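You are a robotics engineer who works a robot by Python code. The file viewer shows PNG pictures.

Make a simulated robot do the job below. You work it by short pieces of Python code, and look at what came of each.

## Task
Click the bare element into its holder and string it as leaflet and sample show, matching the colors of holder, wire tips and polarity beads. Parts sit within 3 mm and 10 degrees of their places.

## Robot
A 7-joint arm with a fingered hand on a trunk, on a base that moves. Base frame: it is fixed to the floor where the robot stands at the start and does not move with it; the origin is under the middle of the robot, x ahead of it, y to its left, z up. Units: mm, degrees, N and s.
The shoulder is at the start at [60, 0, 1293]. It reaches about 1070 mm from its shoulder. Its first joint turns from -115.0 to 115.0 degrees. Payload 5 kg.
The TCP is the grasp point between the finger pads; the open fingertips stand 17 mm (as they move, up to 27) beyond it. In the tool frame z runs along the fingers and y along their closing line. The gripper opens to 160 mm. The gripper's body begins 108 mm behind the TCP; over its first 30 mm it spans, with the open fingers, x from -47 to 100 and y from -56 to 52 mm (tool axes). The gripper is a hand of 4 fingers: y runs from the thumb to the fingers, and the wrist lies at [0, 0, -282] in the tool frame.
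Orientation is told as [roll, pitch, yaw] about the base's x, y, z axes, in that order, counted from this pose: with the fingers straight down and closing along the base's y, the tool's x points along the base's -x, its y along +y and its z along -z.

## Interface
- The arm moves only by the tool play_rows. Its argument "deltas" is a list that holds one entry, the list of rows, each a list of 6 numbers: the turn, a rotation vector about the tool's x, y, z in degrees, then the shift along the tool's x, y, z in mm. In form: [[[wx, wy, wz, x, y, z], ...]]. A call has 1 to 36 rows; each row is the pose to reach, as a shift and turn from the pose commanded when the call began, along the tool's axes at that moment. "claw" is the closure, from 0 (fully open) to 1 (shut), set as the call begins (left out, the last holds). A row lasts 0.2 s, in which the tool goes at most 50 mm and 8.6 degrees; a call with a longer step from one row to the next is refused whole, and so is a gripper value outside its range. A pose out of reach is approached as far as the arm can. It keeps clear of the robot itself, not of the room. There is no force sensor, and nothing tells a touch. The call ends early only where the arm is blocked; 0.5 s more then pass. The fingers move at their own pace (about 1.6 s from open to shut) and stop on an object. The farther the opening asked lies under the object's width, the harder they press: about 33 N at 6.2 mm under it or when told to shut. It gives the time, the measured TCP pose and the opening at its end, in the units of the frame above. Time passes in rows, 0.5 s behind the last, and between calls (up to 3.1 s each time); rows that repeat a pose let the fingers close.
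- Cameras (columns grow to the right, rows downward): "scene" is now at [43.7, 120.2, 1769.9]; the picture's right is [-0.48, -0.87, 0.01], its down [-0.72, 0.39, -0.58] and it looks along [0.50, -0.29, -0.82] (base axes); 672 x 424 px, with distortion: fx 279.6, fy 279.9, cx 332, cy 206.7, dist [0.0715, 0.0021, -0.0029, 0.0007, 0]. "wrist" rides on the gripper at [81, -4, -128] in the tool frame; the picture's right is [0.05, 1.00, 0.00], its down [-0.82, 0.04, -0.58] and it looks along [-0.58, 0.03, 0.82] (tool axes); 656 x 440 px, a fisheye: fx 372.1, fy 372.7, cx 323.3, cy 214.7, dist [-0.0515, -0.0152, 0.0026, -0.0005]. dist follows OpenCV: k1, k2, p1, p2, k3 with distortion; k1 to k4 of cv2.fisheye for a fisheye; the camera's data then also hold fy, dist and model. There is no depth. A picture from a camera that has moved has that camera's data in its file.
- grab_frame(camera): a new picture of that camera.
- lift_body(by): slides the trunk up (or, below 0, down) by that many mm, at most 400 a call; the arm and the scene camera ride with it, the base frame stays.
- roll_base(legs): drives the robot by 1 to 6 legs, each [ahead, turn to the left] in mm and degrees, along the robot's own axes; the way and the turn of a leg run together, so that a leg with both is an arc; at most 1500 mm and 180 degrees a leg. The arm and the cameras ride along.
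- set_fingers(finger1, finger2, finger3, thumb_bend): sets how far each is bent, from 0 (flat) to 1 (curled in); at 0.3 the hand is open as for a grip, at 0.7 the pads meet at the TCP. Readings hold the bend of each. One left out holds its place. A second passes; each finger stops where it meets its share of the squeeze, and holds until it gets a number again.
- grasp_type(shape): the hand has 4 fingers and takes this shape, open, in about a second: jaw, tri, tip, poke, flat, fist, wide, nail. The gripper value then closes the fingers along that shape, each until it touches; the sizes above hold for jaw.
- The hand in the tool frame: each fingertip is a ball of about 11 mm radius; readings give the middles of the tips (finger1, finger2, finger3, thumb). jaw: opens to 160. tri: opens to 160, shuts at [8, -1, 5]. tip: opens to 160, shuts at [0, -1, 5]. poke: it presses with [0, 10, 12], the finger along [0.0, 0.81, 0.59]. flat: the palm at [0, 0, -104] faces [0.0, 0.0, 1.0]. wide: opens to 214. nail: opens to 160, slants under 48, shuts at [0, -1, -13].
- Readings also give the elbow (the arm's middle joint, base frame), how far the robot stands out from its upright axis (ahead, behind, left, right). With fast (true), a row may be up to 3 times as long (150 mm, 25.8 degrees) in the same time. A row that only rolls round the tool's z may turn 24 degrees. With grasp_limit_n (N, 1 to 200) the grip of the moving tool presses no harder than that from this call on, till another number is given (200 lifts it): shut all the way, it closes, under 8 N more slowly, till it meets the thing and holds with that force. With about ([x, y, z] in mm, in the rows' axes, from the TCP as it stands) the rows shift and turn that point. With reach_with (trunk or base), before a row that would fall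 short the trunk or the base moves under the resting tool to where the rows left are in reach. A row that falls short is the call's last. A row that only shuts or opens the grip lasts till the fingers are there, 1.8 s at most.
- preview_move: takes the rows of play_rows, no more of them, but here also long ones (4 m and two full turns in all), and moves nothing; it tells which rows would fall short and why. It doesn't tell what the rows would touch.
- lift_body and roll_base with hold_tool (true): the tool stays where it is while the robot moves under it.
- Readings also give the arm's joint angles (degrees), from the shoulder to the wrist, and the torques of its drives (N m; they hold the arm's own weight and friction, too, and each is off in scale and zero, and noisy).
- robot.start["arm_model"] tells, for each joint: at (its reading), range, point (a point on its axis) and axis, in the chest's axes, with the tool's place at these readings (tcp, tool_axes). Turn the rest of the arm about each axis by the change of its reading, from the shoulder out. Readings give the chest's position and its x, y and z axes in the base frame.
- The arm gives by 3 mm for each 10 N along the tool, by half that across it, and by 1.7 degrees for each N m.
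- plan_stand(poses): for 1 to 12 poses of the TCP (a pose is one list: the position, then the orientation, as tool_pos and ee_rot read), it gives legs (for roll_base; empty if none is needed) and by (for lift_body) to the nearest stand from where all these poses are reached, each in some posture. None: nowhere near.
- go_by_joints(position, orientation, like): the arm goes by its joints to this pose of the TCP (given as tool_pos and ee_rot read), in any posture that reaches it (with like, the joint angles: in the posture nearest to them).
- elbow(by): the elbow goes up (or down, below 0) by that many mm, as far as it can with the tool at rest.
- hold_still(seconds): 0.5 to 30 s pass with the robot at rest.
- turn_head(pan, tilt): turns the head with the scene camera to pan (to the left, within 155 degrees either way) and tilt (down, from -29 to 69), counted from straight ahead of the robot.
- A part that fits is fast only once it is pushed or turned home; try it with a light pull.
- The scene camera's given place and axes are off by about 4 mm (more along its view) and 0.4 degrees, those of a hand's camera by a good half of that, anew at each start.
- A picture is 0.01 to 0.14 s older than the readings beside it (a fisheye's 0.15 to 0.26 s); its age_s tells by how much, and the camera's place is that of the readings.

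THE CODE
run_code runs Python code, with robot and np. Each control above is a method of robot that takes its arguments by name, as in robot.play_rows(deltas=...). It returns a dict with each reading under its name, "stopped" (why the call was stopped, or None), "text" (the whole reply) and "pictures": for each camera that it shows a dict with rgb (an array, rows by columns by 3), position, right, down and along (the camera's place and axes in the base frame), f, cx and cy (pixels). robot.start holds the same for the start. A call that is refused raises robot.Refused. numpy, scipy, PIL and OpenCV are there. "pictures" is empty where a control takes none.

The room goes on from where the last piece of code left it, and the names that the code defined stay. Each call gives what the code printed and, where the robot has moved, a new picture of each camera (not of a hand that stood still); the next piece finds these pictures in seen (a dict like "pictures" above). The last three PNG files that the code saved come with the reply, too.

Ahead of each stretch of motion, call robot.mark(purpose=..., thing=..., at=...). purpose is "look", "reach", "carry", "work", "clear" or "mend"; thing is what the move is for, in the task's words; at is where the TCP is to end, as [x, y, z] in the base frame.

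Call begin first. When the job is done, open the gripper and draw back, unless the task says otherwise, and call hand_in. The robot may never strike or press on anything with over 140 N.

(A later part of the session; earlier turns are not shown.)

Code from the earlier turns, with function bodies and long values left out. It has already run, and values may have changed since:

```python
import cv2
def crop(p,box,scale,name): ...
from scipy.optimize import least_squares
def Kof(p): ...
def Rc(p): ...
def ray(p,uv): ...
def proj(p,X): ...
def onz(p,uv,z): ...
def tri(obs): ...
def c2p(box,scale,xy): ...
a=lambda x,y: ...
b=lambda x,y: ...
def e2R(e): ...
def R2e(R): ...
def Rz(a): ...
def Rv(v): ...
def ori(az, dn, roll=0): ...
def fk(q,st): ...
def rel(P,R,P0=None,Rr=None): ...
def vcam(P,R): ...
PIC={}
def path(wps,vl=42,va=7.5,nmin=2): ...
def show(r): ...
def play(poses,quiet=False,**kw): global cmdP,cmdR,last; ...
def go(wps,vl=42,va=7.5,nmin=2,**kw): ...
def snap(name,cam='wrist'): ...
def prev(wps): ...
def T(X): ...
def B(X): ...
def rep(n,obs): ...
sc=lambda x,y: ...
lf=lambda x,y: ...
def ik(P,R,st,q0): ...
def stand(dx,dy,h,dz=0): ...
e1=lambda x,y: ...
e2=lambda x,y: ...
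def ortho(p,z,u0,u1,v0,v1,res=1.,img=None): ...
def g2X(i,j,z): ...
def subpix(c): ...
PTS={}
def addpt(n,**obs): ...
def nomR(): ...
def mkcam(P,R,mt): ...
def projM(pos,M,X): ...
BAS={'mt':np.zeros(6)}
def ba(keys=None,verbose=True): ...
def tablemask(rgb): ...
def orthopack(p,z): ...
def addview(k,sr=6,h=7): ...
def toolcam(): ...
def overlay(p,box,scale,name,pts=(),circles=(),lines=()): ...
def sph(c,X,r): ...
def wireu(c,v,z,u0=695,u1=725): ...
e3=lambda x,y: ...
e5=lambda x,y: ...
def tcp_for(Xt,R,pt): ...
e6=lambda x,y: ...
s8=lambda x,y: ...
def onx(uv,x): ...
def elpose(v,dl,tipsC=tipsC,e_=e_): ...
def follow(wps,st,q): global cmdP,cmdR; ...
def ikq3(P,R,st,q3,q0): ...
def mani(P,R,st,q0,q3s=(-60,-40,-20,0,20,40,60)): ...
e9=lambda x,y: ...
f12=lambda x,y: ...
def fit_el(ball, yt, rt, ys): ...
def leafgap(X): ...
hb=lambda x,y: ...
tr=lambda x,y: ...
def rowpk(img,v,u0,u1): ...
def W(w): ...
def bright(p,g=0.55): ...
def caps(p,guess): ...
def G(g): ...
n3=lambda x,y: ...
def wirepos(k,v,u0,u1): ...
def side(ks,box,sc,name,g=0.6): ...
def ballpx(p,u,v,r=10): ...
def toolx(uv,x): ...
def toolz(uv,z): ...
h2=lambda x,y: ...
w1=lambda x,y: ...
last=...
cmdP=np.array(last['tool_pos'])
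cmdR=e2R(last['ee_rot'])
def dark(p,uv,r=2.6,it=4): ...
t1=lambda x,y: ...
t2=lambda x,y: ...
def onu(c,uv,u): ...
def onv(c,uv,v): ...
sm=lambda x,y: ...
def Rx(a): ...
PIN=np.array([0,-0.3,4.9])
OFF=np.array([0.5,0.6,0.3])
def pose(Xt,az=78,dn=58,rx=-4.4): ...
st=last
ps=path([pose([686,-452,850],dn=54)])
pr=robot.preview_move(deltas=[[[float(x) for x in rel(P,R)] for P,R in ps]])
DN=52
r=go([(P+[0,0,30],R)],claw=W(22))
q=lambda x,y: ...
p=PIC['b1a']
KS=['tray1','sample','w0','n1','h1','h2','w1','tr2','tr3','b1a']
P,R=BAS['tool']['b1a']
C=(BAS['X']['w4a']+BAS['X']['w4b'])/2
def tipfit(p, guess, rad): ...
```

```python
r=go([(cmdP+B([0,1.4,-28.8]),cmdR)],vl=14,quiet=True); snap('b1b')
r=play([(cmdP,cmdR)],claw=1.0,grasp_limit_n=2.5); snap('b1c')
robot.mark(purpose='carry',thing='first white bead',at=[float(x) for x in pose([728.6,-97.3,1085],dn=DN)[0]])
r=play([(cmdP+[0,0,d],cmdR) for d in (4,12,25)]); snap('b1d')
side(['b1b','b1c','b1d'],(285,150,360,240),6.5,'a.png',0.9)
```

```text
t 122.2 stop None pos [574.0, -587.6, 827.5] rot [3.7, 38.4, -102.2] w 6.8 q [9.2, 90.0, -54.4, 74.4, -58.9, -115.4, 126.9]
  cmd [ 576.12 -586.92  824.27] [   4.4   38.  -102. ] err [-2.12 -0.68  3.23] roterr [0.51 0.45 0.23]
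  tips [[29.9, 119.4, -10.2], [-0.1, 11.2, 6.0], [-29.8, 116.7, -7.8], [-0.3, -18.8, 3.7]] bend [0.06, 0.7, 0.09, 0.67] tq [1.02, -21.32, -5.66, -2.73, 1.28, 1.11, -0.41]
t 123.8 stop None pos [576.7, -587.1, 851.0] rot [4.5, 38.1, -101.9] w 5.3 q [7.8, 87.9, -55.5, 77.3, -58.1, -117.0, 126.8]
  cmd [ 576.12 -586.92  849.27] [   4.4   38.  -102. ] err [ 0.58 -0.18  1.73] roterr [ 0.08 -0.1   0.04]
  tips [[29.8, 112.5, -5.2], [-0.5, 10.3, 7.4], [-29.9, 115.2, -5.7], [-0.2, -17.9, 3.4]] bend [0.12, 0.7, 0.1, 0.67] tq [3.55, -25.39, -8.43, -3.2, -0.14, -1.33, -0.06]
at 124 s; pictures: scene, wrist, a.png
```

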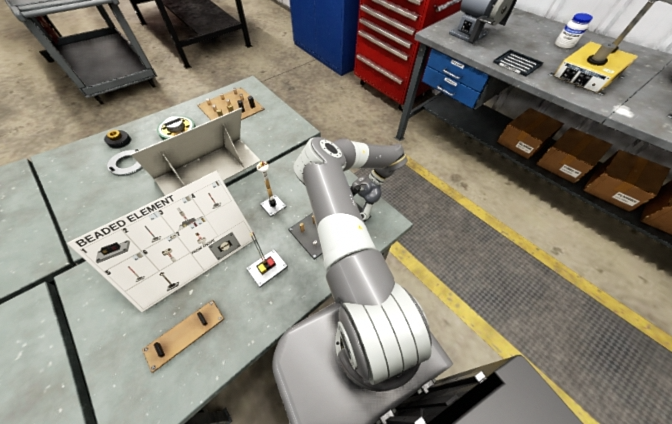

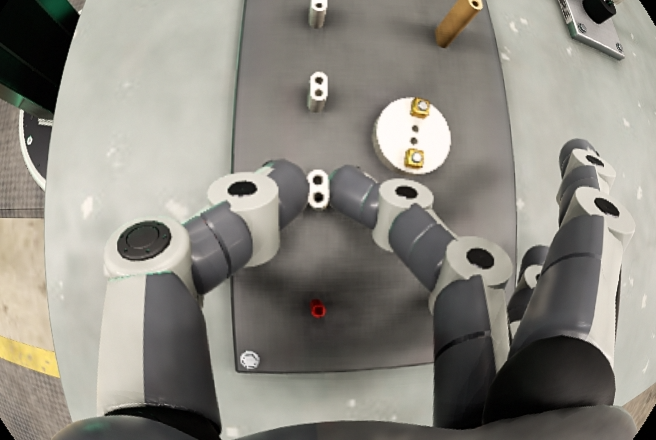

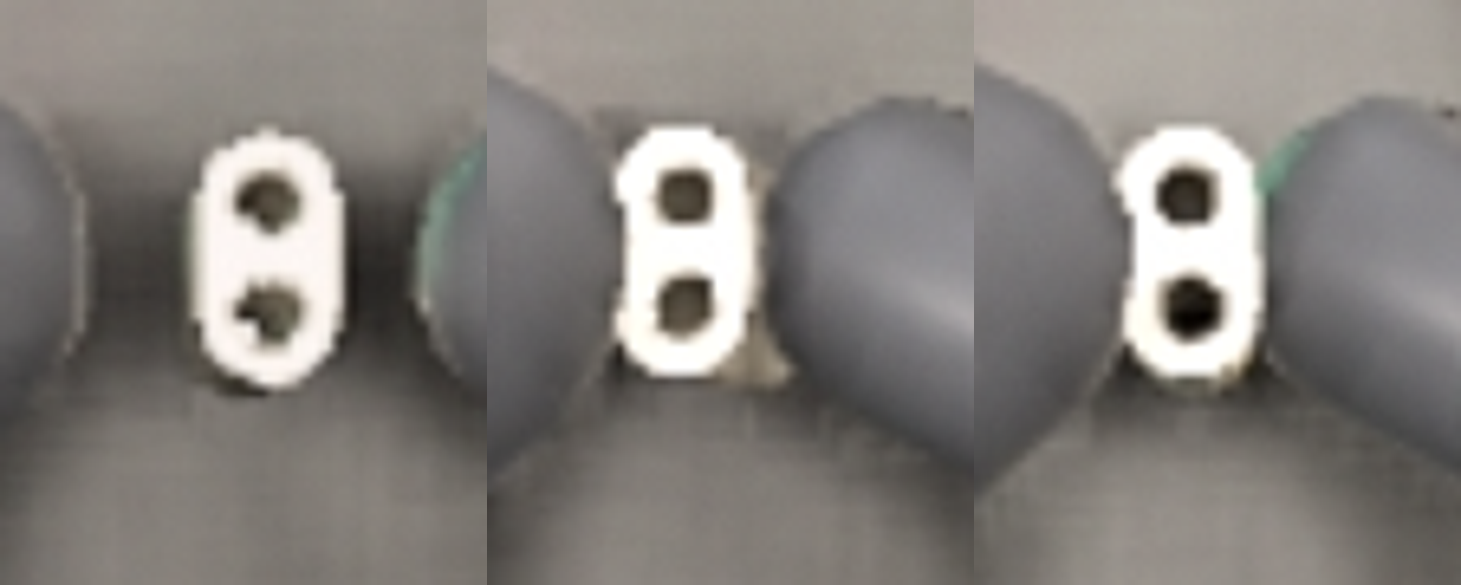

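```python
TIP=np.array([728.6,-97.3,1059.3])
P,R=pose([728.6,-97.3-22,1086],dn=DN)
r=go([(B([692,-430,930])+cmdP*0,R),(B([722,-200,1075]),R),(P,R)]); print(r['elbow'])
def snapavg(name,n=4):
    p=snap(name); fr=[p['rgb'].astype(float)]+[robot.grab_frame(camera='wrist')['pictures']['wrist']['rgb'].astype(float) for i in range(n-1)]
    fr.sort(key=lambda f:f.mean()); p['dim']=fr[0].astype(np.uint8); return p
p=snapavg('b1e'); print(addview('b1e')); crop(p['dim'],(270,100,380,230),9,'a.png')
```

```text
t 127.6 stop None pos [688.3, -272.6, 1092.9] rot [4.5, 38.1, -101.9] w 5.2 q [-45.8, 51.0, -69.8, 121.7, -65.9, -111.0, 140.9]
  cmd [ 686.67 -271.72 1089.57] [   4.4   38.  -102. ] err [ 1.63 -0.88  3.33] roterr [ 0.08 -0.1   0.04]
  tips [[29.8, 112.5, -5.2], [0.3, 11.2, 6.1], [-29.9, 115.2, -5.7], [-0.2, -17.9, 3.4]] bend [0.12, 0.7, 0.1, 0.67] tq [3.01, -17.59, -7.61, -5.57, 0.27, -1.17, -0.11]
[533.8, -99.8, 1522.2]
54
at 128 s; pictures: scene, wrist, a.png
```

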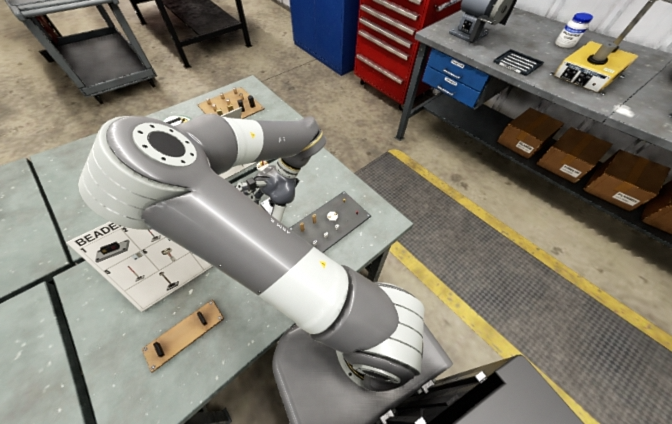

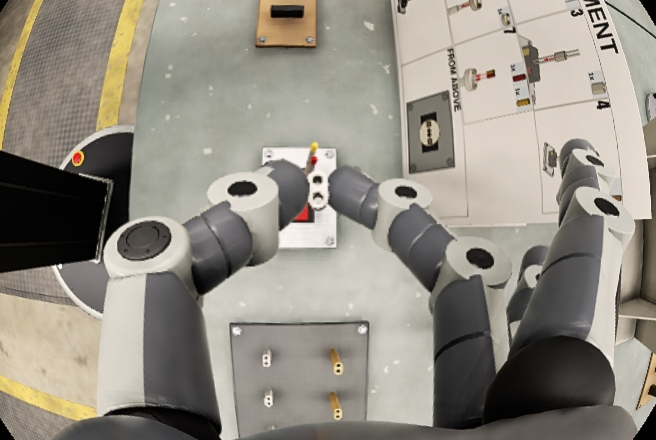

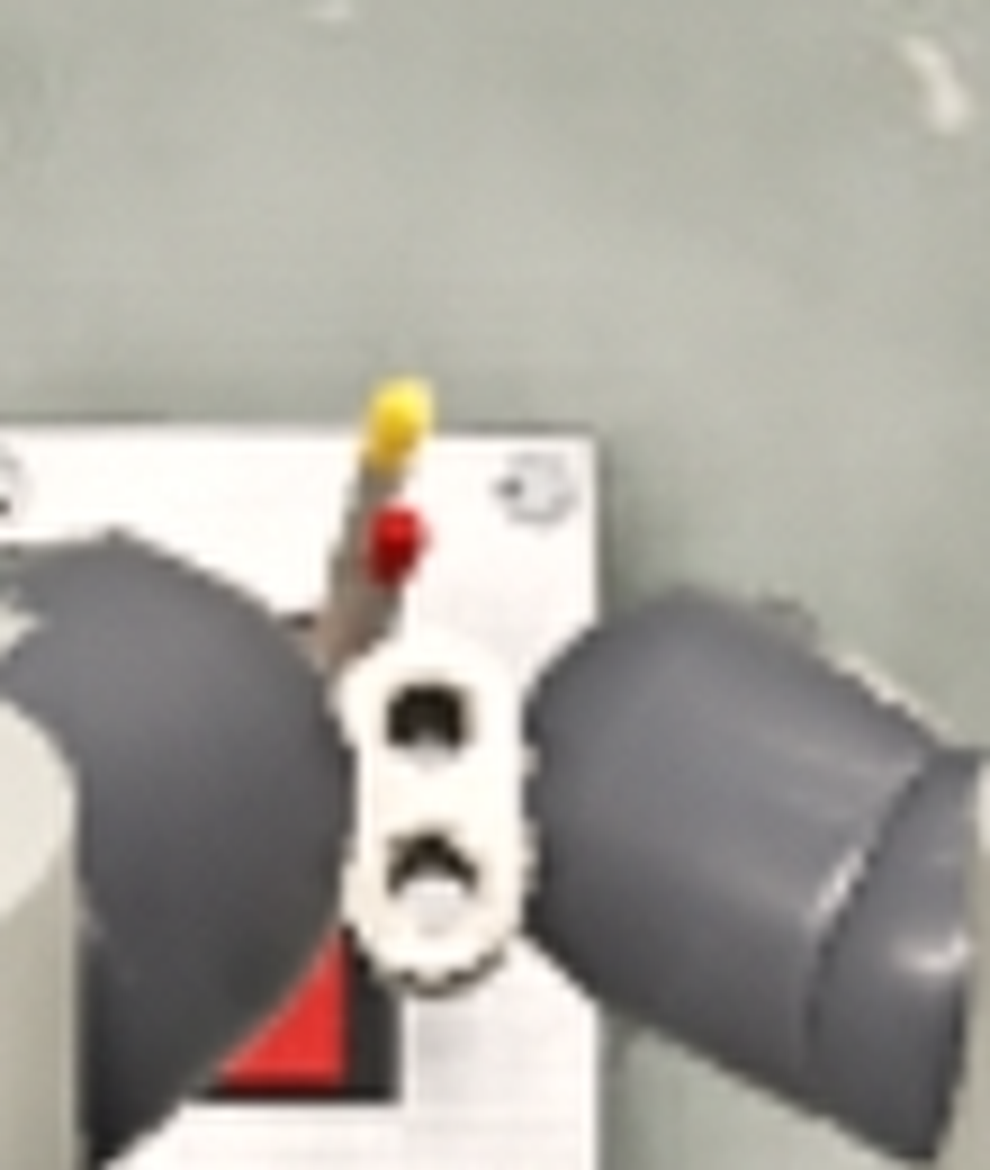

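```python
q=lambda x,y:c2p((270,100),9,(x,y)); p=PIC['b1e']
addpt('hsFL',b1e=q(537,489)); addpt('hsFR',b1e=(329.7,240.3)); addpt('tsFL',b1e=(361.7,329)); addpt('tsNL',b1e=(237,330.7)); addpt('bsFR',b1e=(308.7,39.7)); addpt('bsNR',b1e=(263,38.7))
addpt('ytip',b1e=q(403,403)); addpt('rtip',b1e=q(398,531))
KS=['tray1','el1','el2','n1','h1','h2','w1','tr2','b1a','b1e']; ba(KS)
def fitbead(c,top,bot,L,dist0,sd=2.0):
    # bead pose in table axes from the bores' top and bottom openings
    def mdl(x):
        Rr=Rv(x[3:]); return B(np.array([x[:3]+Rr@np.array(v) for v in ([0,3.5,0],[0,-3.5,0],[0,3.5,-L],[0,-3.5,-L])]))
    x0=np.r_[T(c['position']+dist0*ray(c,np.mean(top,0))),0,0,0]
    def f(x): return np.r_[(proj(c,mdl(x))-np.array(list(top)+list(bot))).ravel()/0.3,(np.linalg.norm(B(x[:3])-c['position'])-dist0)/sd]
    o=least_squares(f,x0); print('bead top',o.x[:3],'rot(u,v,z)',o.x[3:],'bottom',T(mdl(o.x)[2:].mean(0)),'res',o.fun.round(1)); return o.x
c=BAS['cam']['b1e']; P,R=BAS['tool']['b1e']; print('pinch',T(P+R@PIN),'cam',T(c['position']))
xb=fitbead(c,[q(430,727),q(433,877)],[q(430,783),q(435,918)],20.5,151.5)
crop(p['dim'],(303,168,333,212),24,'a.png')
```

```text
mount [ 0.12  0.13  0.65 -0.16 -0.09 -0.  ] +- [0.59 0.33 0.44 0.05 0.04 0.04] zt 799.32 +- 0.8
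tray1 [ 0.71  0.86  0.55 -0.   -0.01  0.02] n 71 med 0.12 tool-cmd [0.4  2.56 0.87] [ 0.11 -0.08 -0.1 ]
el1 [ 0.6  -0.29  0.13 -0.01  0.04  0.05] n 57 med 0.09 tool-cmd [-1.1   0.98  0.41] [-0.17  0.28 -0.04]
el2 [-0.29 -0.13  0.5   0.03 -0.06 -0.12] n 32 med 0.07 tool-cmd [-0.8   0.74  1.08] [0.07 0.26 0.05]
n1 [ 0.43  0.2  -0.02 -0.01  0.02  0.04] n 29 med 0.16 tool-cmd [0.33 1.42 1.33] [ 0.02  0.33 -0.15]
h1 [-0.45  0.52  0.19  0.06 -0.   -0.03] n 19 med 0.26 tool-cmd [-1.06  3.05  1.7 ] [ 0.27 -0.05 -0.19]
h2 [ 0.66 -0.29  0.28  0.04 -0.01 -0.05] n 19 med 0.16 tool-cmd [-0.34  1.63  1.02] [0.07 0.04 0.05]
w1 [-1.   -0.19  0.09  0.    0.08  0.  ] n 45 med 0.13 tool-cmd [-0.58  1.46  0.71] [ 0.08  0.39 -0.14]
tr2 [-0.05 -1.16 -0.45  0.   -0.04 -0.02] n 64 med 0.12 tool-cmd [-0.7   0.32 -1.39] [ 0.15 -0.11  0.18]
b1a [-0.25 -0.15 -0.28  0.09  0.05  0.06] n 26 med 0.09 tool-cmd [ 0.65 -0.23  0.09] [0.31 0.08 0.01]
b1e [-0.37  0.64 -1.01 -0.02  0.02  0.01] n 49 med 0.17 tool-cmd [ 1.93 -0.32  2.21] [ 0.08 -0.03  0.02]
ball [710.93 330.83 828.4 ] [1.11 2.67 2.67] 0.1
bsFL [741.74 315.39 807.28] [1.53 2.76 3.29] 0.0
bsNL [679.5  314.47 808.46] [0.78 2.37 2.66] 0.0
bsFR [740.85 112.67 807.37] [0.49 0.45 1.37] 0.4
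bsNR [678.87 112.51 808.57] [0.42 0.47 1.36] 1.1
ytip0 [706.48  85.18 827.29] [0.46 0.43 1.78] 0.3
rtip0 [713.39  85.26 827.35] [0.48 0.43 1.78] 0.0
ystart0 [706.19  97.27 829.55] [0.47 0.43 1.76] 0.0
rstart0 [713.48  97.3  828.61] [0.5  0.44 1.83] 0.3
post [688.52 156.97 829.19] [0.48 0.67 1.85] 0.0
ssNR [ 915.11 -298.86  814.26] [ 9.68  0.59 10.  ] 0.3
hole [728.77 -96.8  836.75] [0.37 0.37 0.87] 0.3
hsFL [765.   -45.87 811.57] [0.41 0.38 0.95] 0.4
hsNR [ 692.51 -147.88  811.74] [0.42 0.43 0.96] 0.3
hsNL [692.49 -45.83 811.72] [0.42 0.41 1.  ] 0.9
yelFL [738.27 -69.48 837.03] [0.39 0.38 0.9 ] 0.4
yelFR [737.8  -88.09 837.66] [0.4  0.4  0.91] 0.6
yt2 [694.47 -94.73 813.21] [1.81 3.54 7.66] 0.2
rt2 [688.83 -89.04 819.49] [1.75 3.06 6.83] 0.0
hsFR [ 764.7  -147.88  811.  ] [0.5  0.47 1.1 ] 0.8
ytip [ 729.53  -93.39 1058.74] [0.51 0.39 0.77] 0.1
rtip [ 729.15 -100.68 1059.28] [0.51 0.39 0.77] 0.3
w1a [ 687.08 -283.48  829.32] [1.73 1.55 6.85] 0.1
w1b [ 687.2  -290.48  828.92] [1.7  1.4  6.86] 0.2
w2a [ 687.57 -337.88  825.37] [1.41 0.53 6.54] 0.0
w2b [ 687.38 -345.09  826.79] [0.42 0.5  1.06] 0.1
t1a [ 768.8  -282.83  854.84] [3.82 1.23 6.57] 0.1
t1b [ 766.02 -291.19  860.19] [3.57 1.03 6.2 ] 0.0
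t2a [ 766.56 -343.56  858.43] [3.08 0.59 5.79] 0.1
t2b [ 767.69 -350.51  856.57] [3.07 0.69 5.82] 0.0
w3a [ 686.91 -393.17  826.96] [0.46 0.55 1.25] 0.1
w3b [ 686.86 -400.09  827.08] [0.46 0.55 1.27] 0.2
w4a [ 686.88 -447.78  827.45] [0.49 0.56 1.53] 0.5
w4b [ 686.95 -454.82  827.32] [0.49 0.56 1.55] 0.3
da [ 739.24 -414.21  818.16] [0.64 0.55 1.44] 0.1
db [ 737.95 -420.76  817.73] [0.66 0.55 1.5 ] 0.4
tsFL [ 803.55 -255.7   809.84] [0.69 0.49 1.33] 0.4
tsNL [ 651.66 -255.26  808.72] [0.49 0.49 1.27] 1.2
red [ 686.35 -506.85  822.57] [0.51 0.86 2.18] 0.1
pinch [ 730.19 -119.9  1087.91] cam [ 716.33 -136.95 1240.69]
bead top [ 728.49 -119.43 1089.89] rot(u,v,z) [-0.46 -4.71  1.22] bottom [ 730.17 -119.57 1069.46] res [-0.2 -0.5  0.2  0.5  0.2  0.  -0.2  0.   0.4]
at 128 s; pictures: a.png
```

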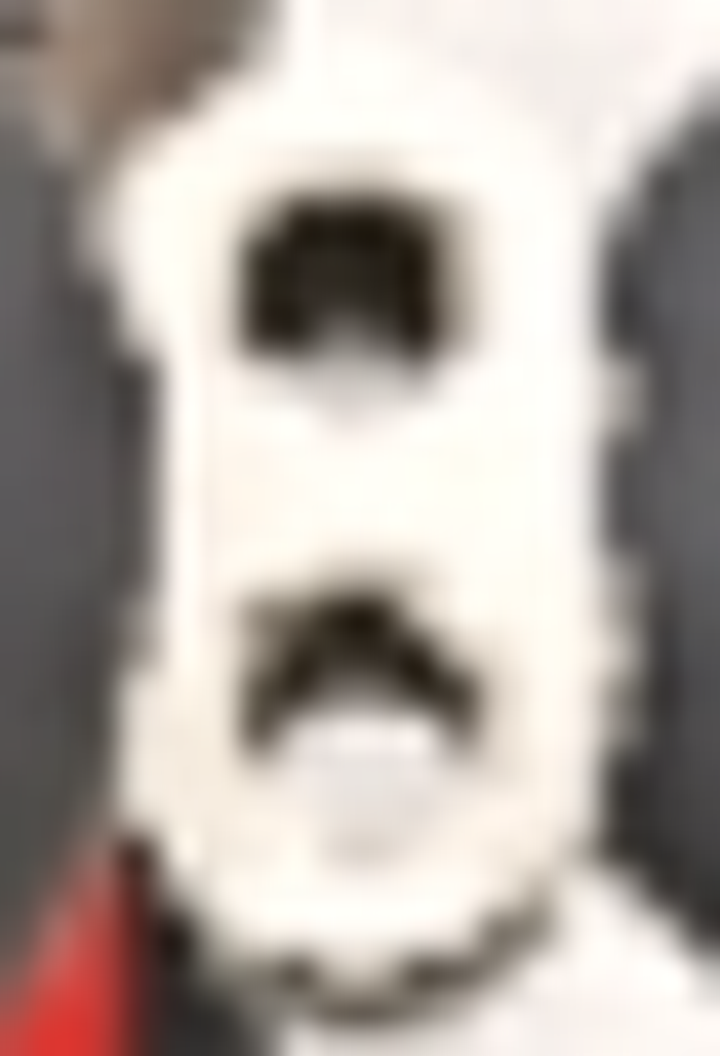

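```python
def relmove(key,Xfrom,Xto,rot=(0,0,0)):
    # move the hand so that the held point Xfrom (table axes, as seen in picture key) comes to Xto, turned by rot about it
    P,R=BAS['tool'][key]; D=Rv(B(np.array(rot,float))); Pn=B(Xto)+D@(P-B(Xfrom))
    return PIC[key]['cmdP']+(Pn-P),D@PIC[key]['cmdR']
TIP=np.array([729.3,-97.05,1059.1])
r=go([relmove('b1e',[730.17,-119.57,1069.46],TIP+[0,0,4],(0.4,4.7,-1.8))],vl=9)
p=snapavg('b1f'); print(addview('b1f')); crop(p['dim'],(298,163,338,217),20,'a.png')
```

```text
t 129.2 stop None pos [694.0, -251.3, 1084.0] rot [-1.5, 38.3, -107.3] w 5.2 q [-47.6, 51.4, -68.2, 120.7, -66.5, -110.3, 147.2]
  cmd [ 692.15 -250.04 1083.12] [  -1.59   38.17 -107.5 ] err [ 1.85 -1.26  0.88] roterr [ 0.1  -0.1   0.14]
  tips [[29.8, 112.5, -5.2], [0.3, 11.2, 6.1], [-29.9, 115.2, -5.7], [-0.2, -17.9, 3.4]] bend [0.12, 0.7, 0.1, 0.67] tq [2.8, -17.26, -7.63, -5.25, 0.51, -1.19, -0.16]
62
at 129 s; pictures: scene, wrist, a.png
```

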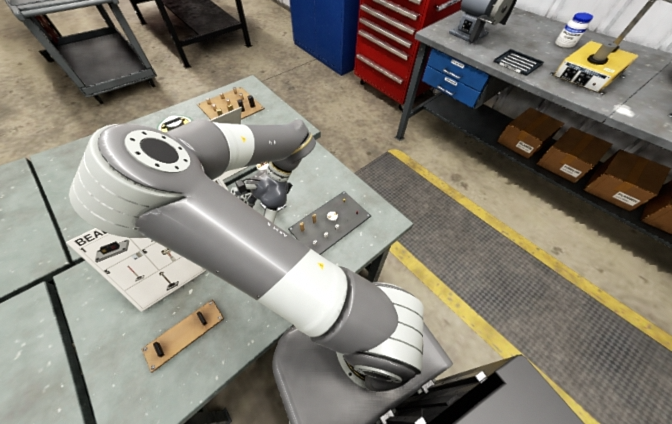

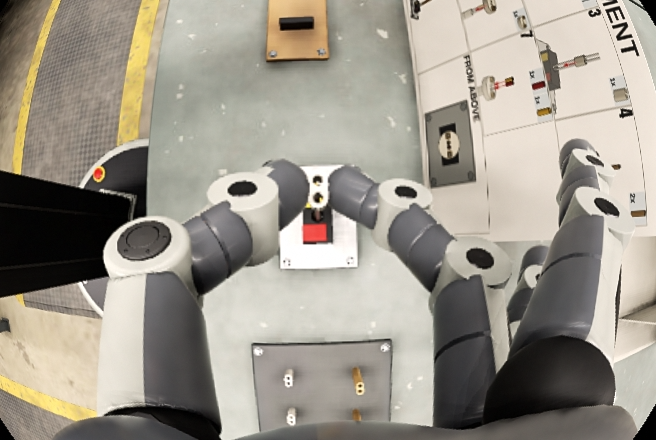

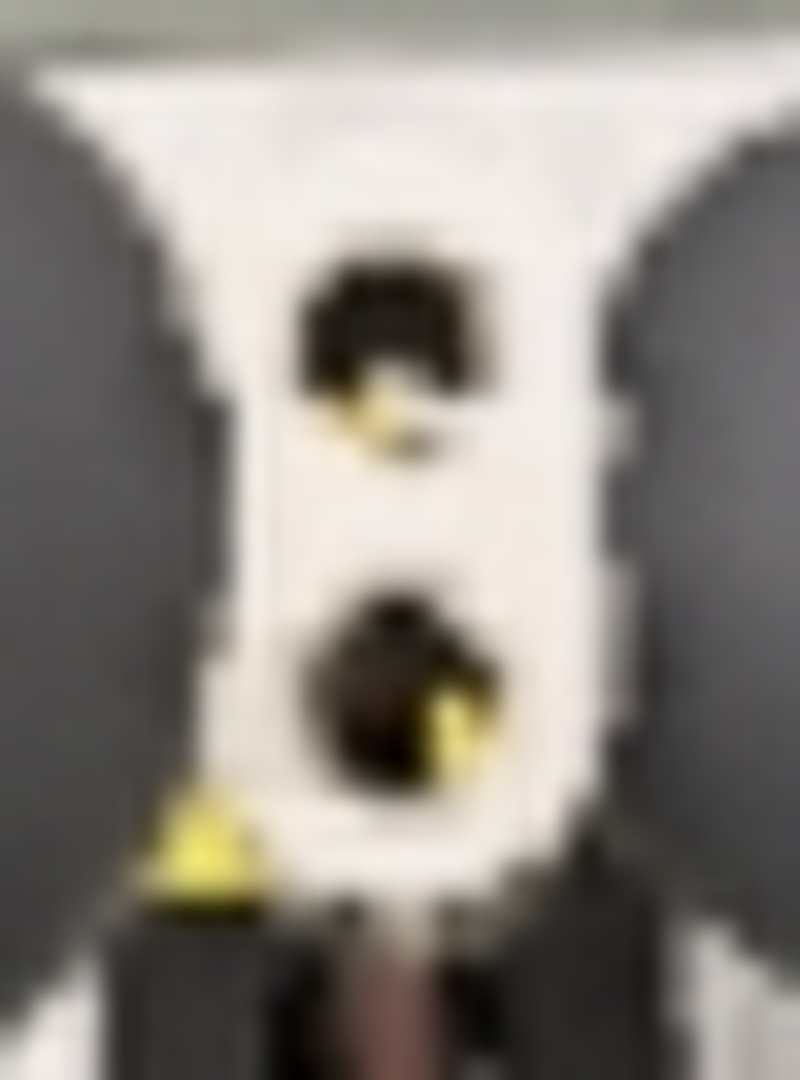

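```python
def track(name,frm,to,h=7):
    # carry a hand-picked point over to a new picture by patch matching on its level plane
    X=BAS['X'][name]; cf=BAS['cam'][frm]; ct=PIC[to] if to not in BAS['cam'] else BAS['cam'][to]; t=T(X); res=0.5
    def pat(c,k,n,ctr): return ortho(c,t[2],ctr[0]-n*res-res/2,ctr[0]+n*res+1e-6,ctr[1]-n*res-res/2,ctr[1]+n*res+1e-6,res,img=PIC[k]['rgb'].astype(np.float32).mean(2).astype(np.float32))
    c0=T(onz(cf,PTS[name][frm],t[2])); A=pat(cf,frm,2*h,c0); Bq=pat(ct,to,2*h+12,t)
    m=subpix(cv2.matchTemplate(Bq,A,cv2.TM_CCOEFF_NORMED))
    if m and m[2]>0.7:
        uv=proj(ct,B([t[0]-(m[0]-12)*res,t[1]-(m[1]-12)*res,t[2]])); PTS[name][to]=uv; return round(float(m[2]),2)
for n in ['hsFR','tsFL','tsNL','bsFR','bsNR']: print(n,track(n,'b1e','b1f'))
KS=['tray1','el1','n1','h2','w1','tr2','b1a','b1e','b1f']; ba(KS,verbose=False)
c=BAS['cam']['b1f']; X=BAS['X']; print(T(X['ytip']),T(X['rtip']))
xb=fitbead(c,[q(430,727),q(433,877)],[q(430,783),q(435,918)],20.5,151.5)
P,R=BAS['tool']['b1f']; print('tool-cmd',P-cmdP)
overlay(dict(rgb=PIC['b1f']['dim']),(298,163,338,227),16,'a.png',pts=list(proj(c,[X['ytip'],X['rtip'],X['rtip']-[0,0,120],X['rtip']-[0,0,200]]))+[q(430,783),q(435,918)])
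```

```text
hsFR None
tsFL 0.93
tsNL 0.9
bsFR 0.72
bsNR 0.87
mount [-0.17  0.08  0.68 -0.14 -0.07  0.01] +- [0.63 0.39 0.55 0.06 0.04 0.05] zt 799.13 +- 0.92
[ 729.47  -93.28 1058.64] [ 729.09 -100.57 1059.17]
bead top [ 729.57  -98.12 1082.32] rot(u,v,z) [-0.04 -0.07 -0.41] bottom [ 729.6   -98.13 1061.82] res [-0.2 -0.5  0.2  0.5  0.2  0.  -0.2  0.   0.4]
tool-cmd [ 2.13 -1.33  1.12]
at 129 s; pictures: a.png
```

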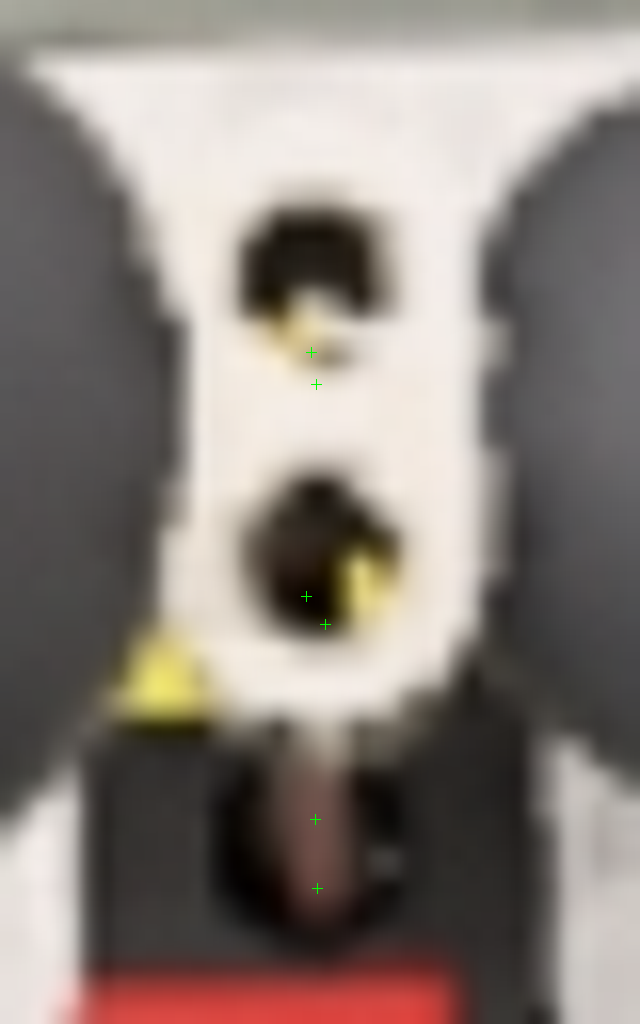

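```python
robot.mark(purpose='work',thing='first white bead, onto both wires',at=[float(x) for x in cmdP+[0,0,-200]])
P0=cmdP+B([-0.55,1.2,0])
r=play([(P0+[0,0,-d],cmdR) for d in (0.3,1,2.5,4.2,6,8)])
p=snapavg('b1g'); print(addview('b1g')); side(['b1f','b1g'],(298,163,338,227),14,'a.png',0.9)
```

```text
t 130.8 stop None pos [692.1, -248.8, 1075.0] rot [-1.5, 38.3, -107.4] w 5.2 q [-47.4, 52.1, -67.3, 121.1, -66.0, -109.6, 146.2]
  cmd [ 691.86 -248.76 1075.12] [  -1.59   38.17 -107.5 ] err [ 0.24 -0.04 -0.12] roterr [ 0.1  -0.1   0.04]
  tips [[29.8, 112.5, -5.2], [0.3, 11.2, 6.1], [-29.9, 115.2, -5.7], [-0.2, -17.9, 3.4]] bend [0.12, 0.7, 0.1, 0.67] tq [2.12, -16.48, -7.6, -4.68, 0.38, -1.16, -0.17]
69
at 131 s; pictures: scene, wrist, a.png
```

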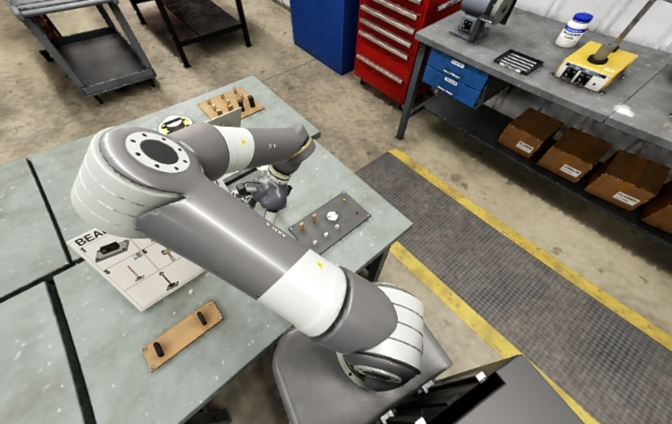

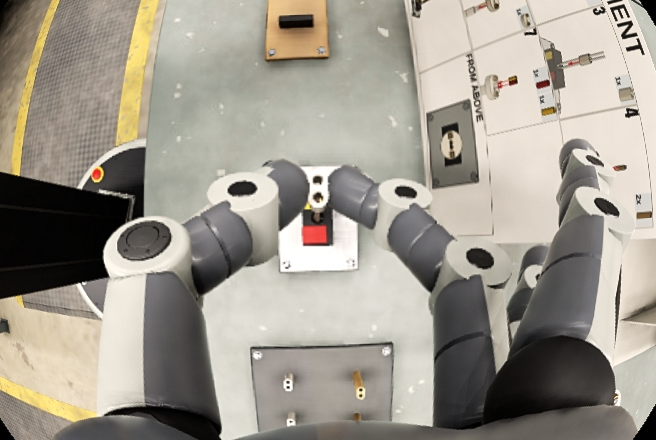

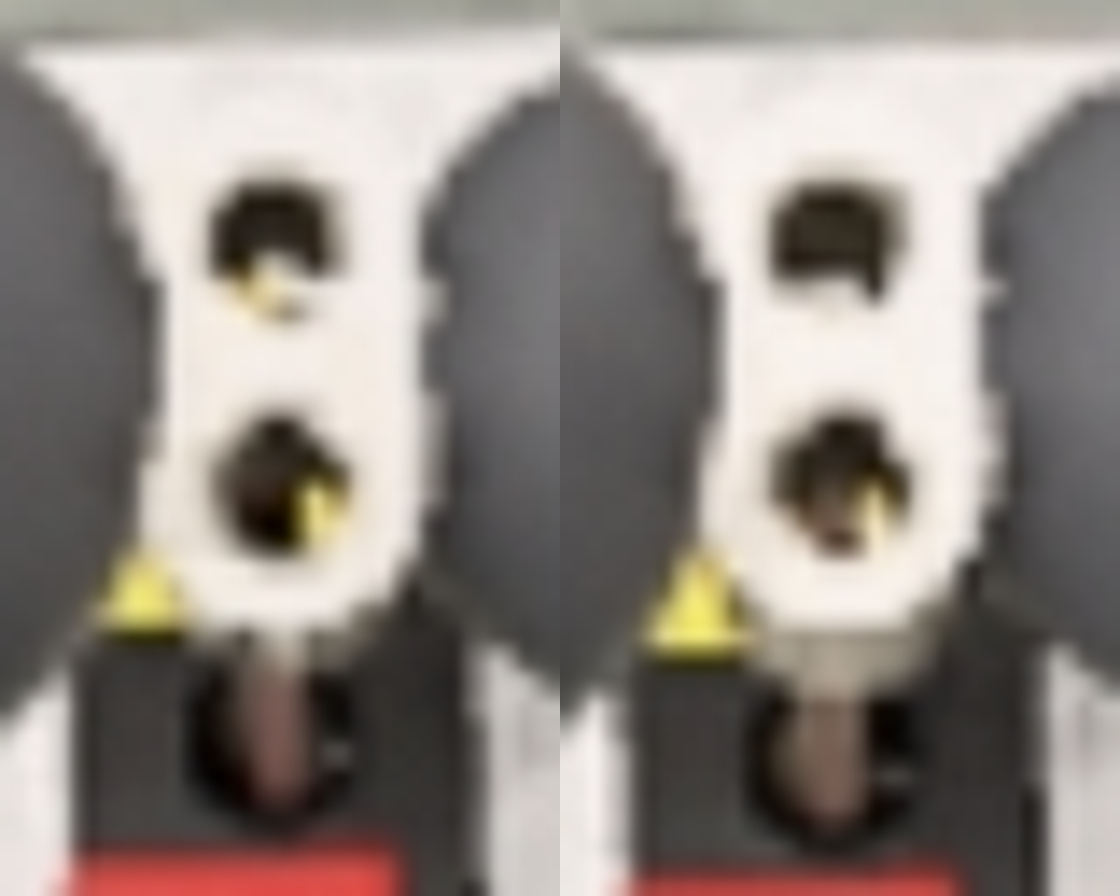

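```python
for n in ['tsFL','tsNL','bsFR','bsNR']: track(n,'b1e','b1g')
KS=['tray1','el1','n1','h2','w1','tr2','b1a','b1e','b1f','b1g']; ba(KS,verbose=False)
for k in ('b1f','b1g'):
    c=BAS['cam'][k]; xb=fitbead(c,[q(430,727),q(433,877)],[q(430,783),q(435,918)],20.5,151.5); print(BAS['tool'][k][0]-PIC[k]['cmdP'])
print(T(BAS['X']['ytip']),T(BAS['X']['rtip']))
```

```text
mount [-0.13  0.1   0.53 -0.14 -0.08 -0.01] +- [0.62 0.38 0.54 0.06 0.04 0.05] zt 799.24 +- 0.89
bead top [ 729.42  -98.05 1082.28] rot(u,v,z) [-0.06 -0.06 -0.4 ] bottom [ 729.44  -98.07 1061.78] res [-0.2 -0.5  0.2  0.5  0.2  0.  -0.2  0.   0.4]
[ 1.97 -1.14  0.94]
bead top [ 729.17  -96.12 1074.25] rot(u,v,z) [-0.04 -0.12 -0.45] bottom [ 729.21  -96.13 1053.75] res [-0.2 -0.5  0.2  0.5  0.2  0.  -0.2  0.   0.4]
[ 2.42 -0.49  0.91]
[ 729.28  -93.27 1058.7 ] [ 728.9  -100.56 1059.23]
at 131 s; pictures: none, as the robot has not moved
```

```python
P0=cmdP+B([-0.1,-1.0,0])
r=play([(P0+[0,0,-d],cmdR) for d in (2,6,11,17,22)])
p=snapavg('b1h'); side(['b1g','b1h'],(293,153,343,237),11,'a.png',0.9)
```

```text
t 132.4 stop None pos [692.1, -250.1, 1053.5] rot [-1.5, 38.3, -107.3] w 5.2 q [-46.0, 55.2, -65.4, 120.9, -63.4, -109.5, 144.0]
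  cmd [ 691.55 -249.71 1053.12] [  -1.59   38.17 -107.5 ] err [ 0.55 -0.39  0.38] roterr [ 0.1  -0.1   0.14]
  tips [[29.8, 112.5, -5.2], [0.3, 11.2, 6.1], [-29.9, 115.2, -5.7], [-0.2, -17.9, 3.4]] bend [0.12, 0.7, 0.1, 0.67] tq [2.37, -18.11, -8.37, -4.27, 0.04, -1.11, -0.17]
at 132 s; pictures: scene, wrist, a.png
```

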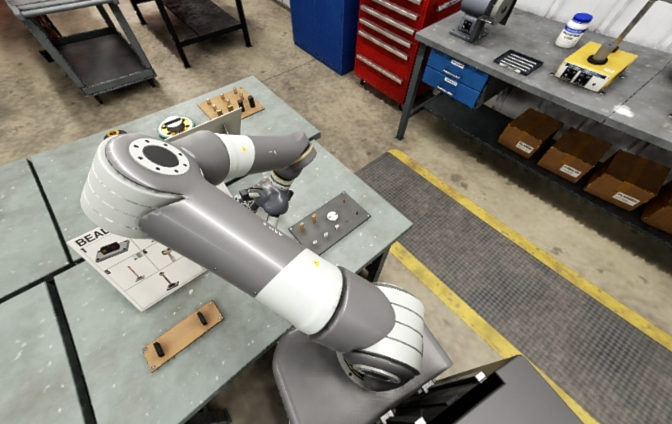

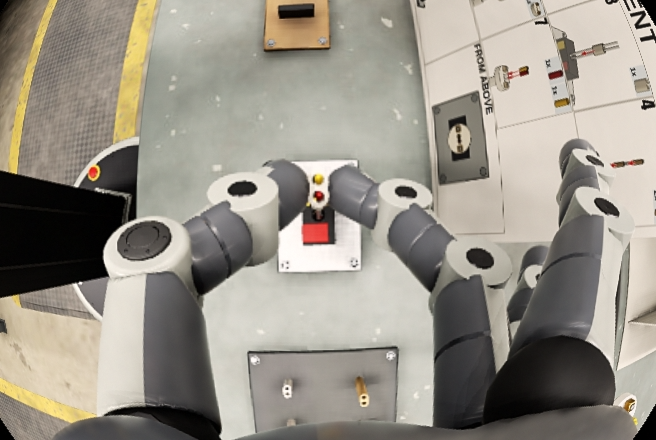

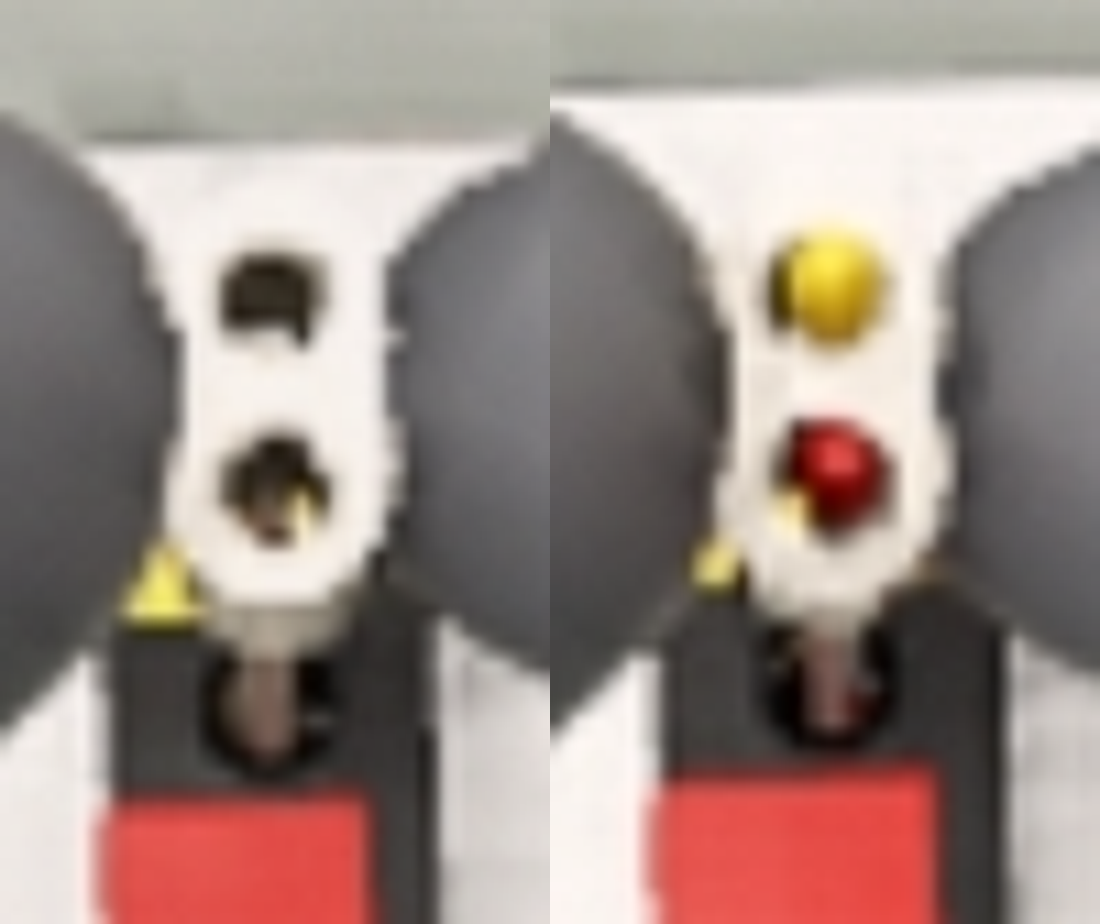

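```python
def slide(dz,pitch,vl=30):
    pin=cmdP+cmdR@PIN; n=int(np.ceil(dz/vl))+2; out=[]
    w=np.ones(n); w[0]=w[-1]=0.4; S=np.cumsum(w)/w.sum()
    for s_ in S:
        a_=pitch*min(1,s_*dz/100.); R=Rv(B([a_,0,0]))@cmdR; out.append((pin+[0,0,-dz*s_]-R@PIN,R))
    return out
ps=slide(172,12,25); pr=robot.preview_move(deltas=[[[float(x) for x in rel(P,R)] for P,R in ps]]); print(pr['text'])
r=play(ps); snap('b1i')
robot.mark(purpose='clear',thing='first white bead',at=[float(x) for x in cmdP])
r=play([(cmdP,cmdR)],claw=W(24)); snap('b1j')
side(['b1i','b1j'],(270,0,370,260),5,'a.png',0.9)
```

```text
every row is in reach
fingertips at the last pose, as now bent (base frame): [[807.0, -267.0, 903.0], [705.0, -249.0, 876.0], [796.0, -305.0, 857.0], [676.0, -242.0, 879.0]]
t 134.6 stop None pos [691.7, -249.5, 879.5] rot [-3.5, 50.2, -108.8] w 5.2 q [-26.4, 75.4, -43.2, 107.8, -50.0, -111.8, 132.9]
  cmd [ 691.4  -250.43  880.4 ] [  -3.37   50.11 -108.74] err [ 0.3   0.93 -0.9 ] roterr [0.11 0.05 0.04]
  tips [[29.8, 112.5, -5.2], [0.3, 11.2, 6.1], [-29.9, 115.2, -5.7], [-0.2, -17.9, 3.4]] bend [0.12, 0.7, 0.1, 0.67] tq [1.84, -22.74, -6.56, -0.87, -0.22, -1.7, -0.19]
t 136.1 stop None pos [691.6, -249.8, 879.9] rot [-3.5, 50.0, -108.6] w 22.3 q [-26.6, 75.4, -43.4, 108.0, -49.9, -111.6, 132.9]
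  cmd [ 691.4  -250.43  880.4 ] [  -3.37   50.11 -108.74] err [ 0.2   0.63 -0.5 ] roterr [-0.07  0.11  0.24]
  tips [[29.8, 121.3, -11.5], [0.2, 22.5, 7.0], [-30.4, 123.7, -13.6], [-0.2, -25.4, 4.6]] bend [0.03, 0.64, 0.02, 0.64] tq [3.12, -22.17, -6.53, -2.32, 0.0, -1.57, -0.17]
at 136 s; pictures: scene, wrist, a.png
```

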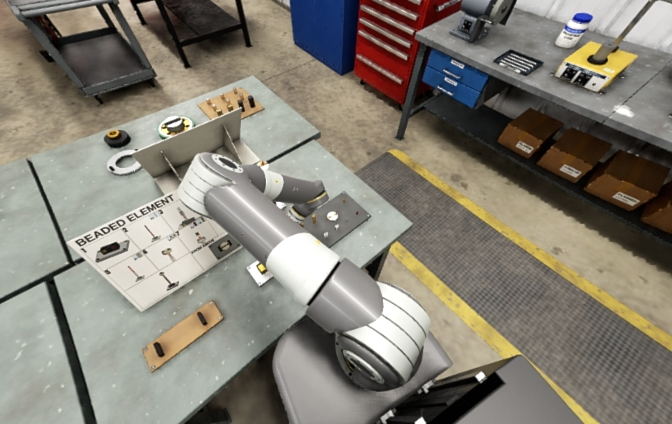

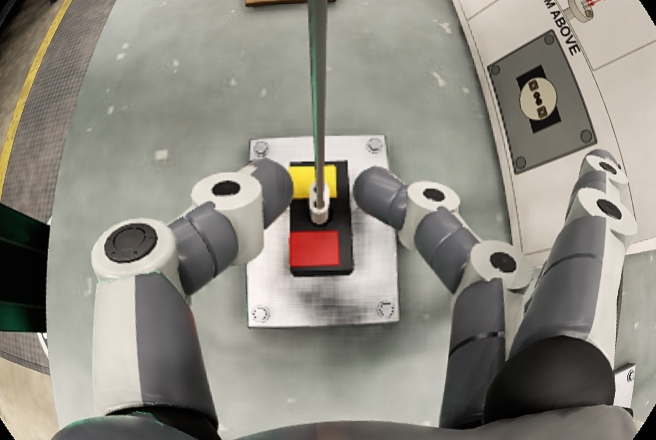

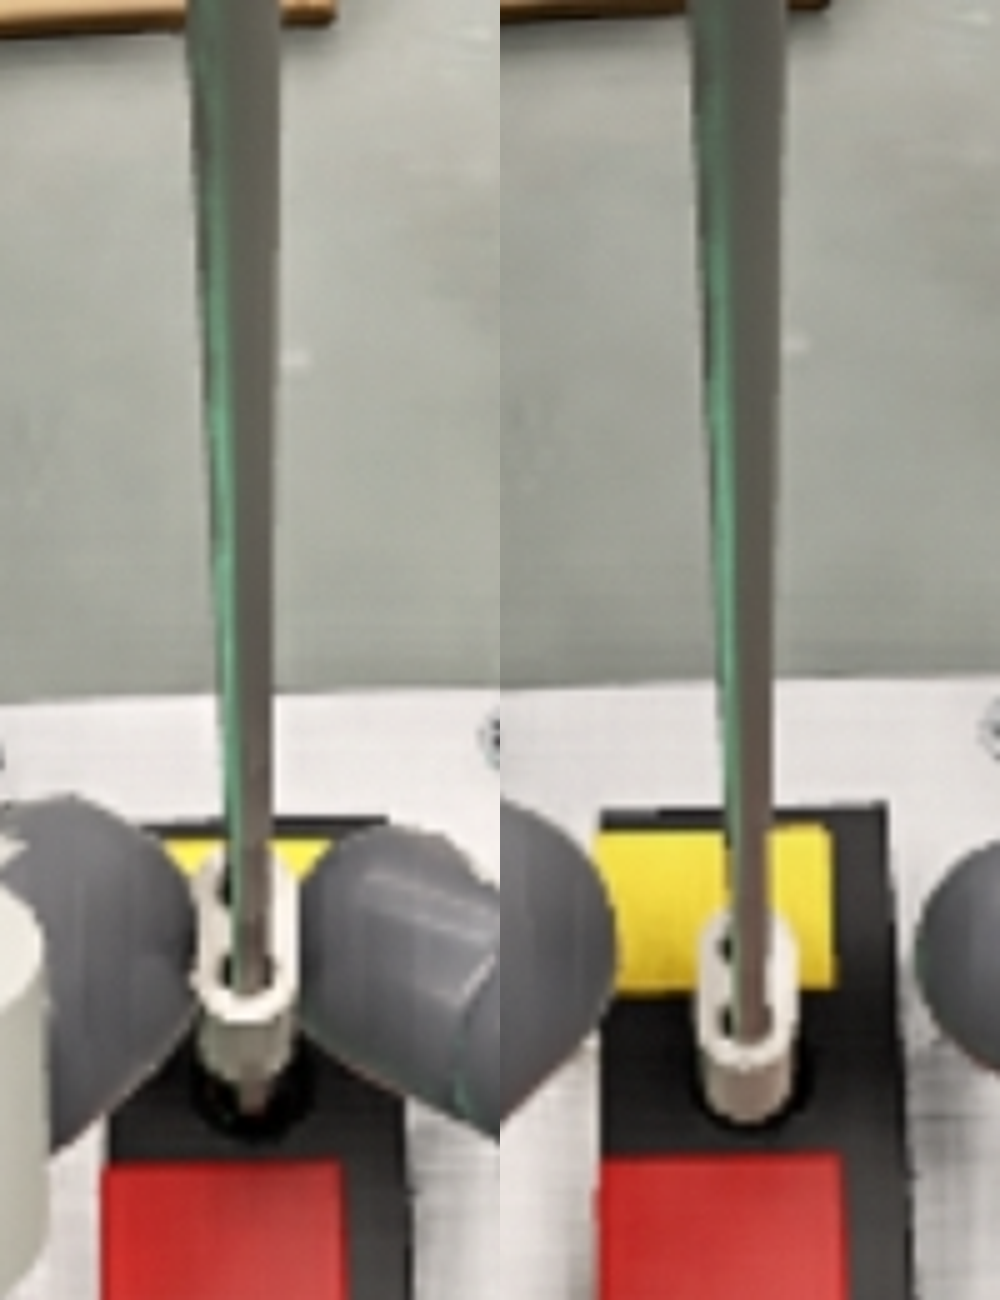

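```python
OFF=np.array([0.9,-0.1,0.0])
P,R=pose([767.4,-287.3,849.5],dn=47)
robot.mark(purpose='reach',thing='first tan bead',at=[float(x) for x in P])
r=go([(cmdP+B([3,-55,18]),cmdR),(P+[0,0,30],R)],claw=W(22))
p=snapavg('b2a'); print(addview('b2a')); crop(p['dim'],(270,130,370,260),8,'a.png')
```

```text
t 138.0 stop None pos [691.1, -443.0, 883.9] rot [4.3, 43.2, -102.1] w 20.8 q [-9.7, 80.2, -51.0, 89.6, -54.7, -115.5, 133.5]
  cmd [ 689.23 -443.73  883.09] [   4.4   43.  -102. ] err [1.87 0.73 0.81] roterr [ 0.21  0.03 -0.03]
  tips [[30.8, 124.6, -15.1], [-0.1, 21.8, 8.3], [-29.6, 124.3, -14.9], [-0.6, -24.7, 3.5]] bend [0.01, 0.64, 0.02, 0.65] tq [2.97, -25.32, -8.2, -2.78, 0.2, -1.29, -0.23]
37
at 138 s; pictures: scene, wrist, a.png
```

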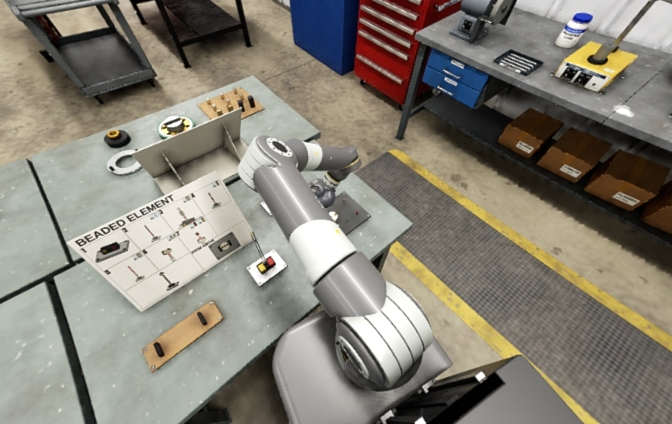

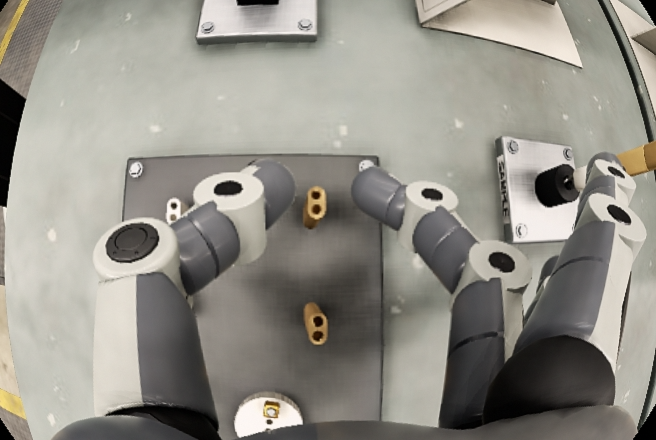

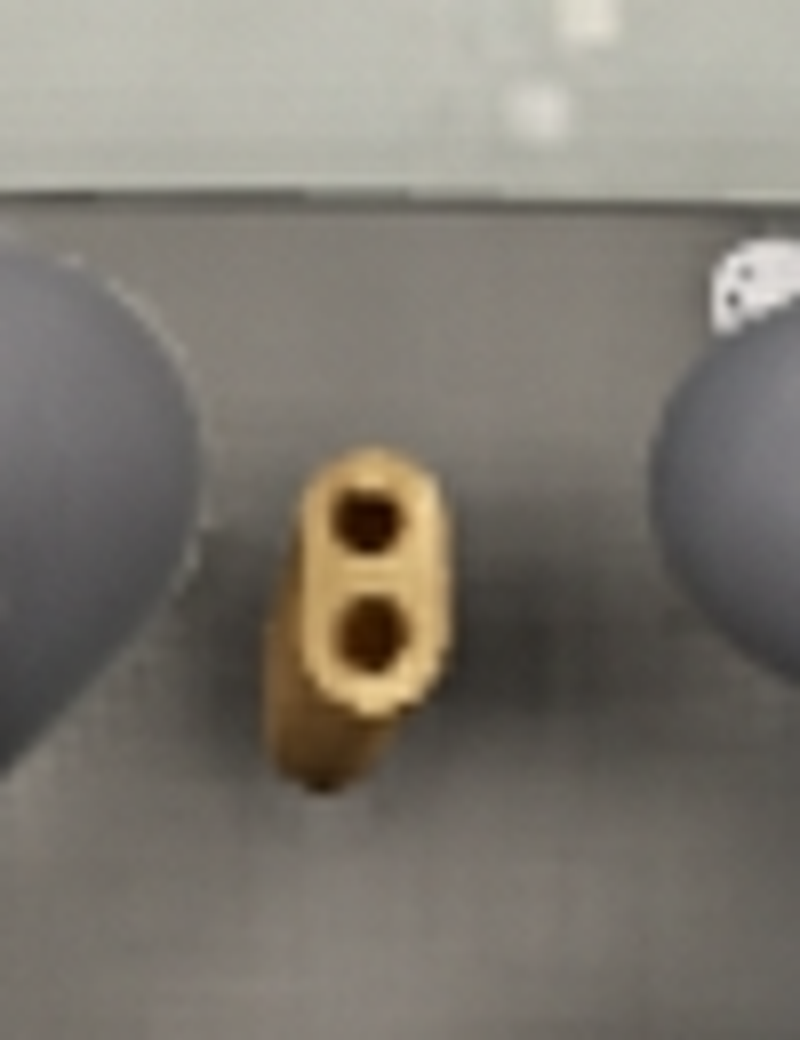

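```python
p=PIC['b2a']; q=lambda x,y:c2p((270,130),8,(x,y))
addpt('t1a',b2a=dark(p,q(370,520),5));addpt('t1b',b2a=dark(p,q(373,633),5)); addpt('t2a',b2a=dark(p,(318,322),4.5));addpt('t2b',b2a=dark(p,(318,335),4.5))
addpt('w1a',b2a=dark(p,(175,206),3.5))
for n in ['tsNL','hsFR','hsNR']: print(track(n,'b1e' if n!='hsNR' else 'tr2','b2a'))
BASEK=['tray1','n1','h2','w1','tr2','b1a','b1e']
def quietba(extra):
    ba(BASEK+extra,verbose=False); k=extra[-1]; print(k,'tool-cmd',BAS['tool'][k][0]-PIC[k]['cmdP'])
quietba(['b2a']); X=BAS['X']
for n in ['t1a','t1b','t2a','t2b','w1a']: print(n,T(X[n]))
PIN=np.array([0,-2.0,4.9]); P,R=BAS['tool']['b2a']; print('pinch',T(P+R@PIN))
def stadium(L,w=9.,sp=7.):
    t=np.linspace(0,np.pi,20); o=np.r_[np.c_[w/2*np.cos(t),sp/2+w/2*np.sin(t)],np.c_[-w/2*np.cos(t),-sp/2-w/2*np.sin(t)]]; o=np.r_[o,o[:1]]
    return np.c_[o,np.full(len(o),-L)]
def circ(c,r,z): t=np.linspace(0,2*np.pi,30); return np.c_[c[0]+r*np.cos(t),c[1]+r*np.sin(t),np.full(30,z)]
def beadlines(c,x,L):
    Rr=Rv(x[3:]); return [proj(c,B(x[:3]+l@Rr.T)) for l in (stadium(0),stadium(L),circ((0,3.5),2.2,0),circ((0,-3.5),2.2,0))]
x=np.r_[T((X['t1a']+X['t1b'])/2),0,0,0]
overlay(dict(rgb=p['dim']),(295,175,340,240),16,'a.png',lines=beadlines(BAS['cam']['b2a'],x,51))
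```

```text
0.81
None
0.76
mount [-0.21 -0.19  0.74 -0.17 -0.05  0.02] +- [0.66 0.41 0.58 0.07 0.05 0.05] zt 799.12 +- 0.99
b2a tool-cmd [2.17 0.94 1.65]
t1a [ 767.47 -283.41  857.18]
t1b [ 767.72 -290.19  856.87]
t2a [ 767.72 -343.44  856.13]
t2b [ 767.39 -350.49  856.96]
w1a [ 687.56 -282.87  826.95]
pinch [ 766.73 -285.91  881.07]
at 138 s; pictures: a.png
```

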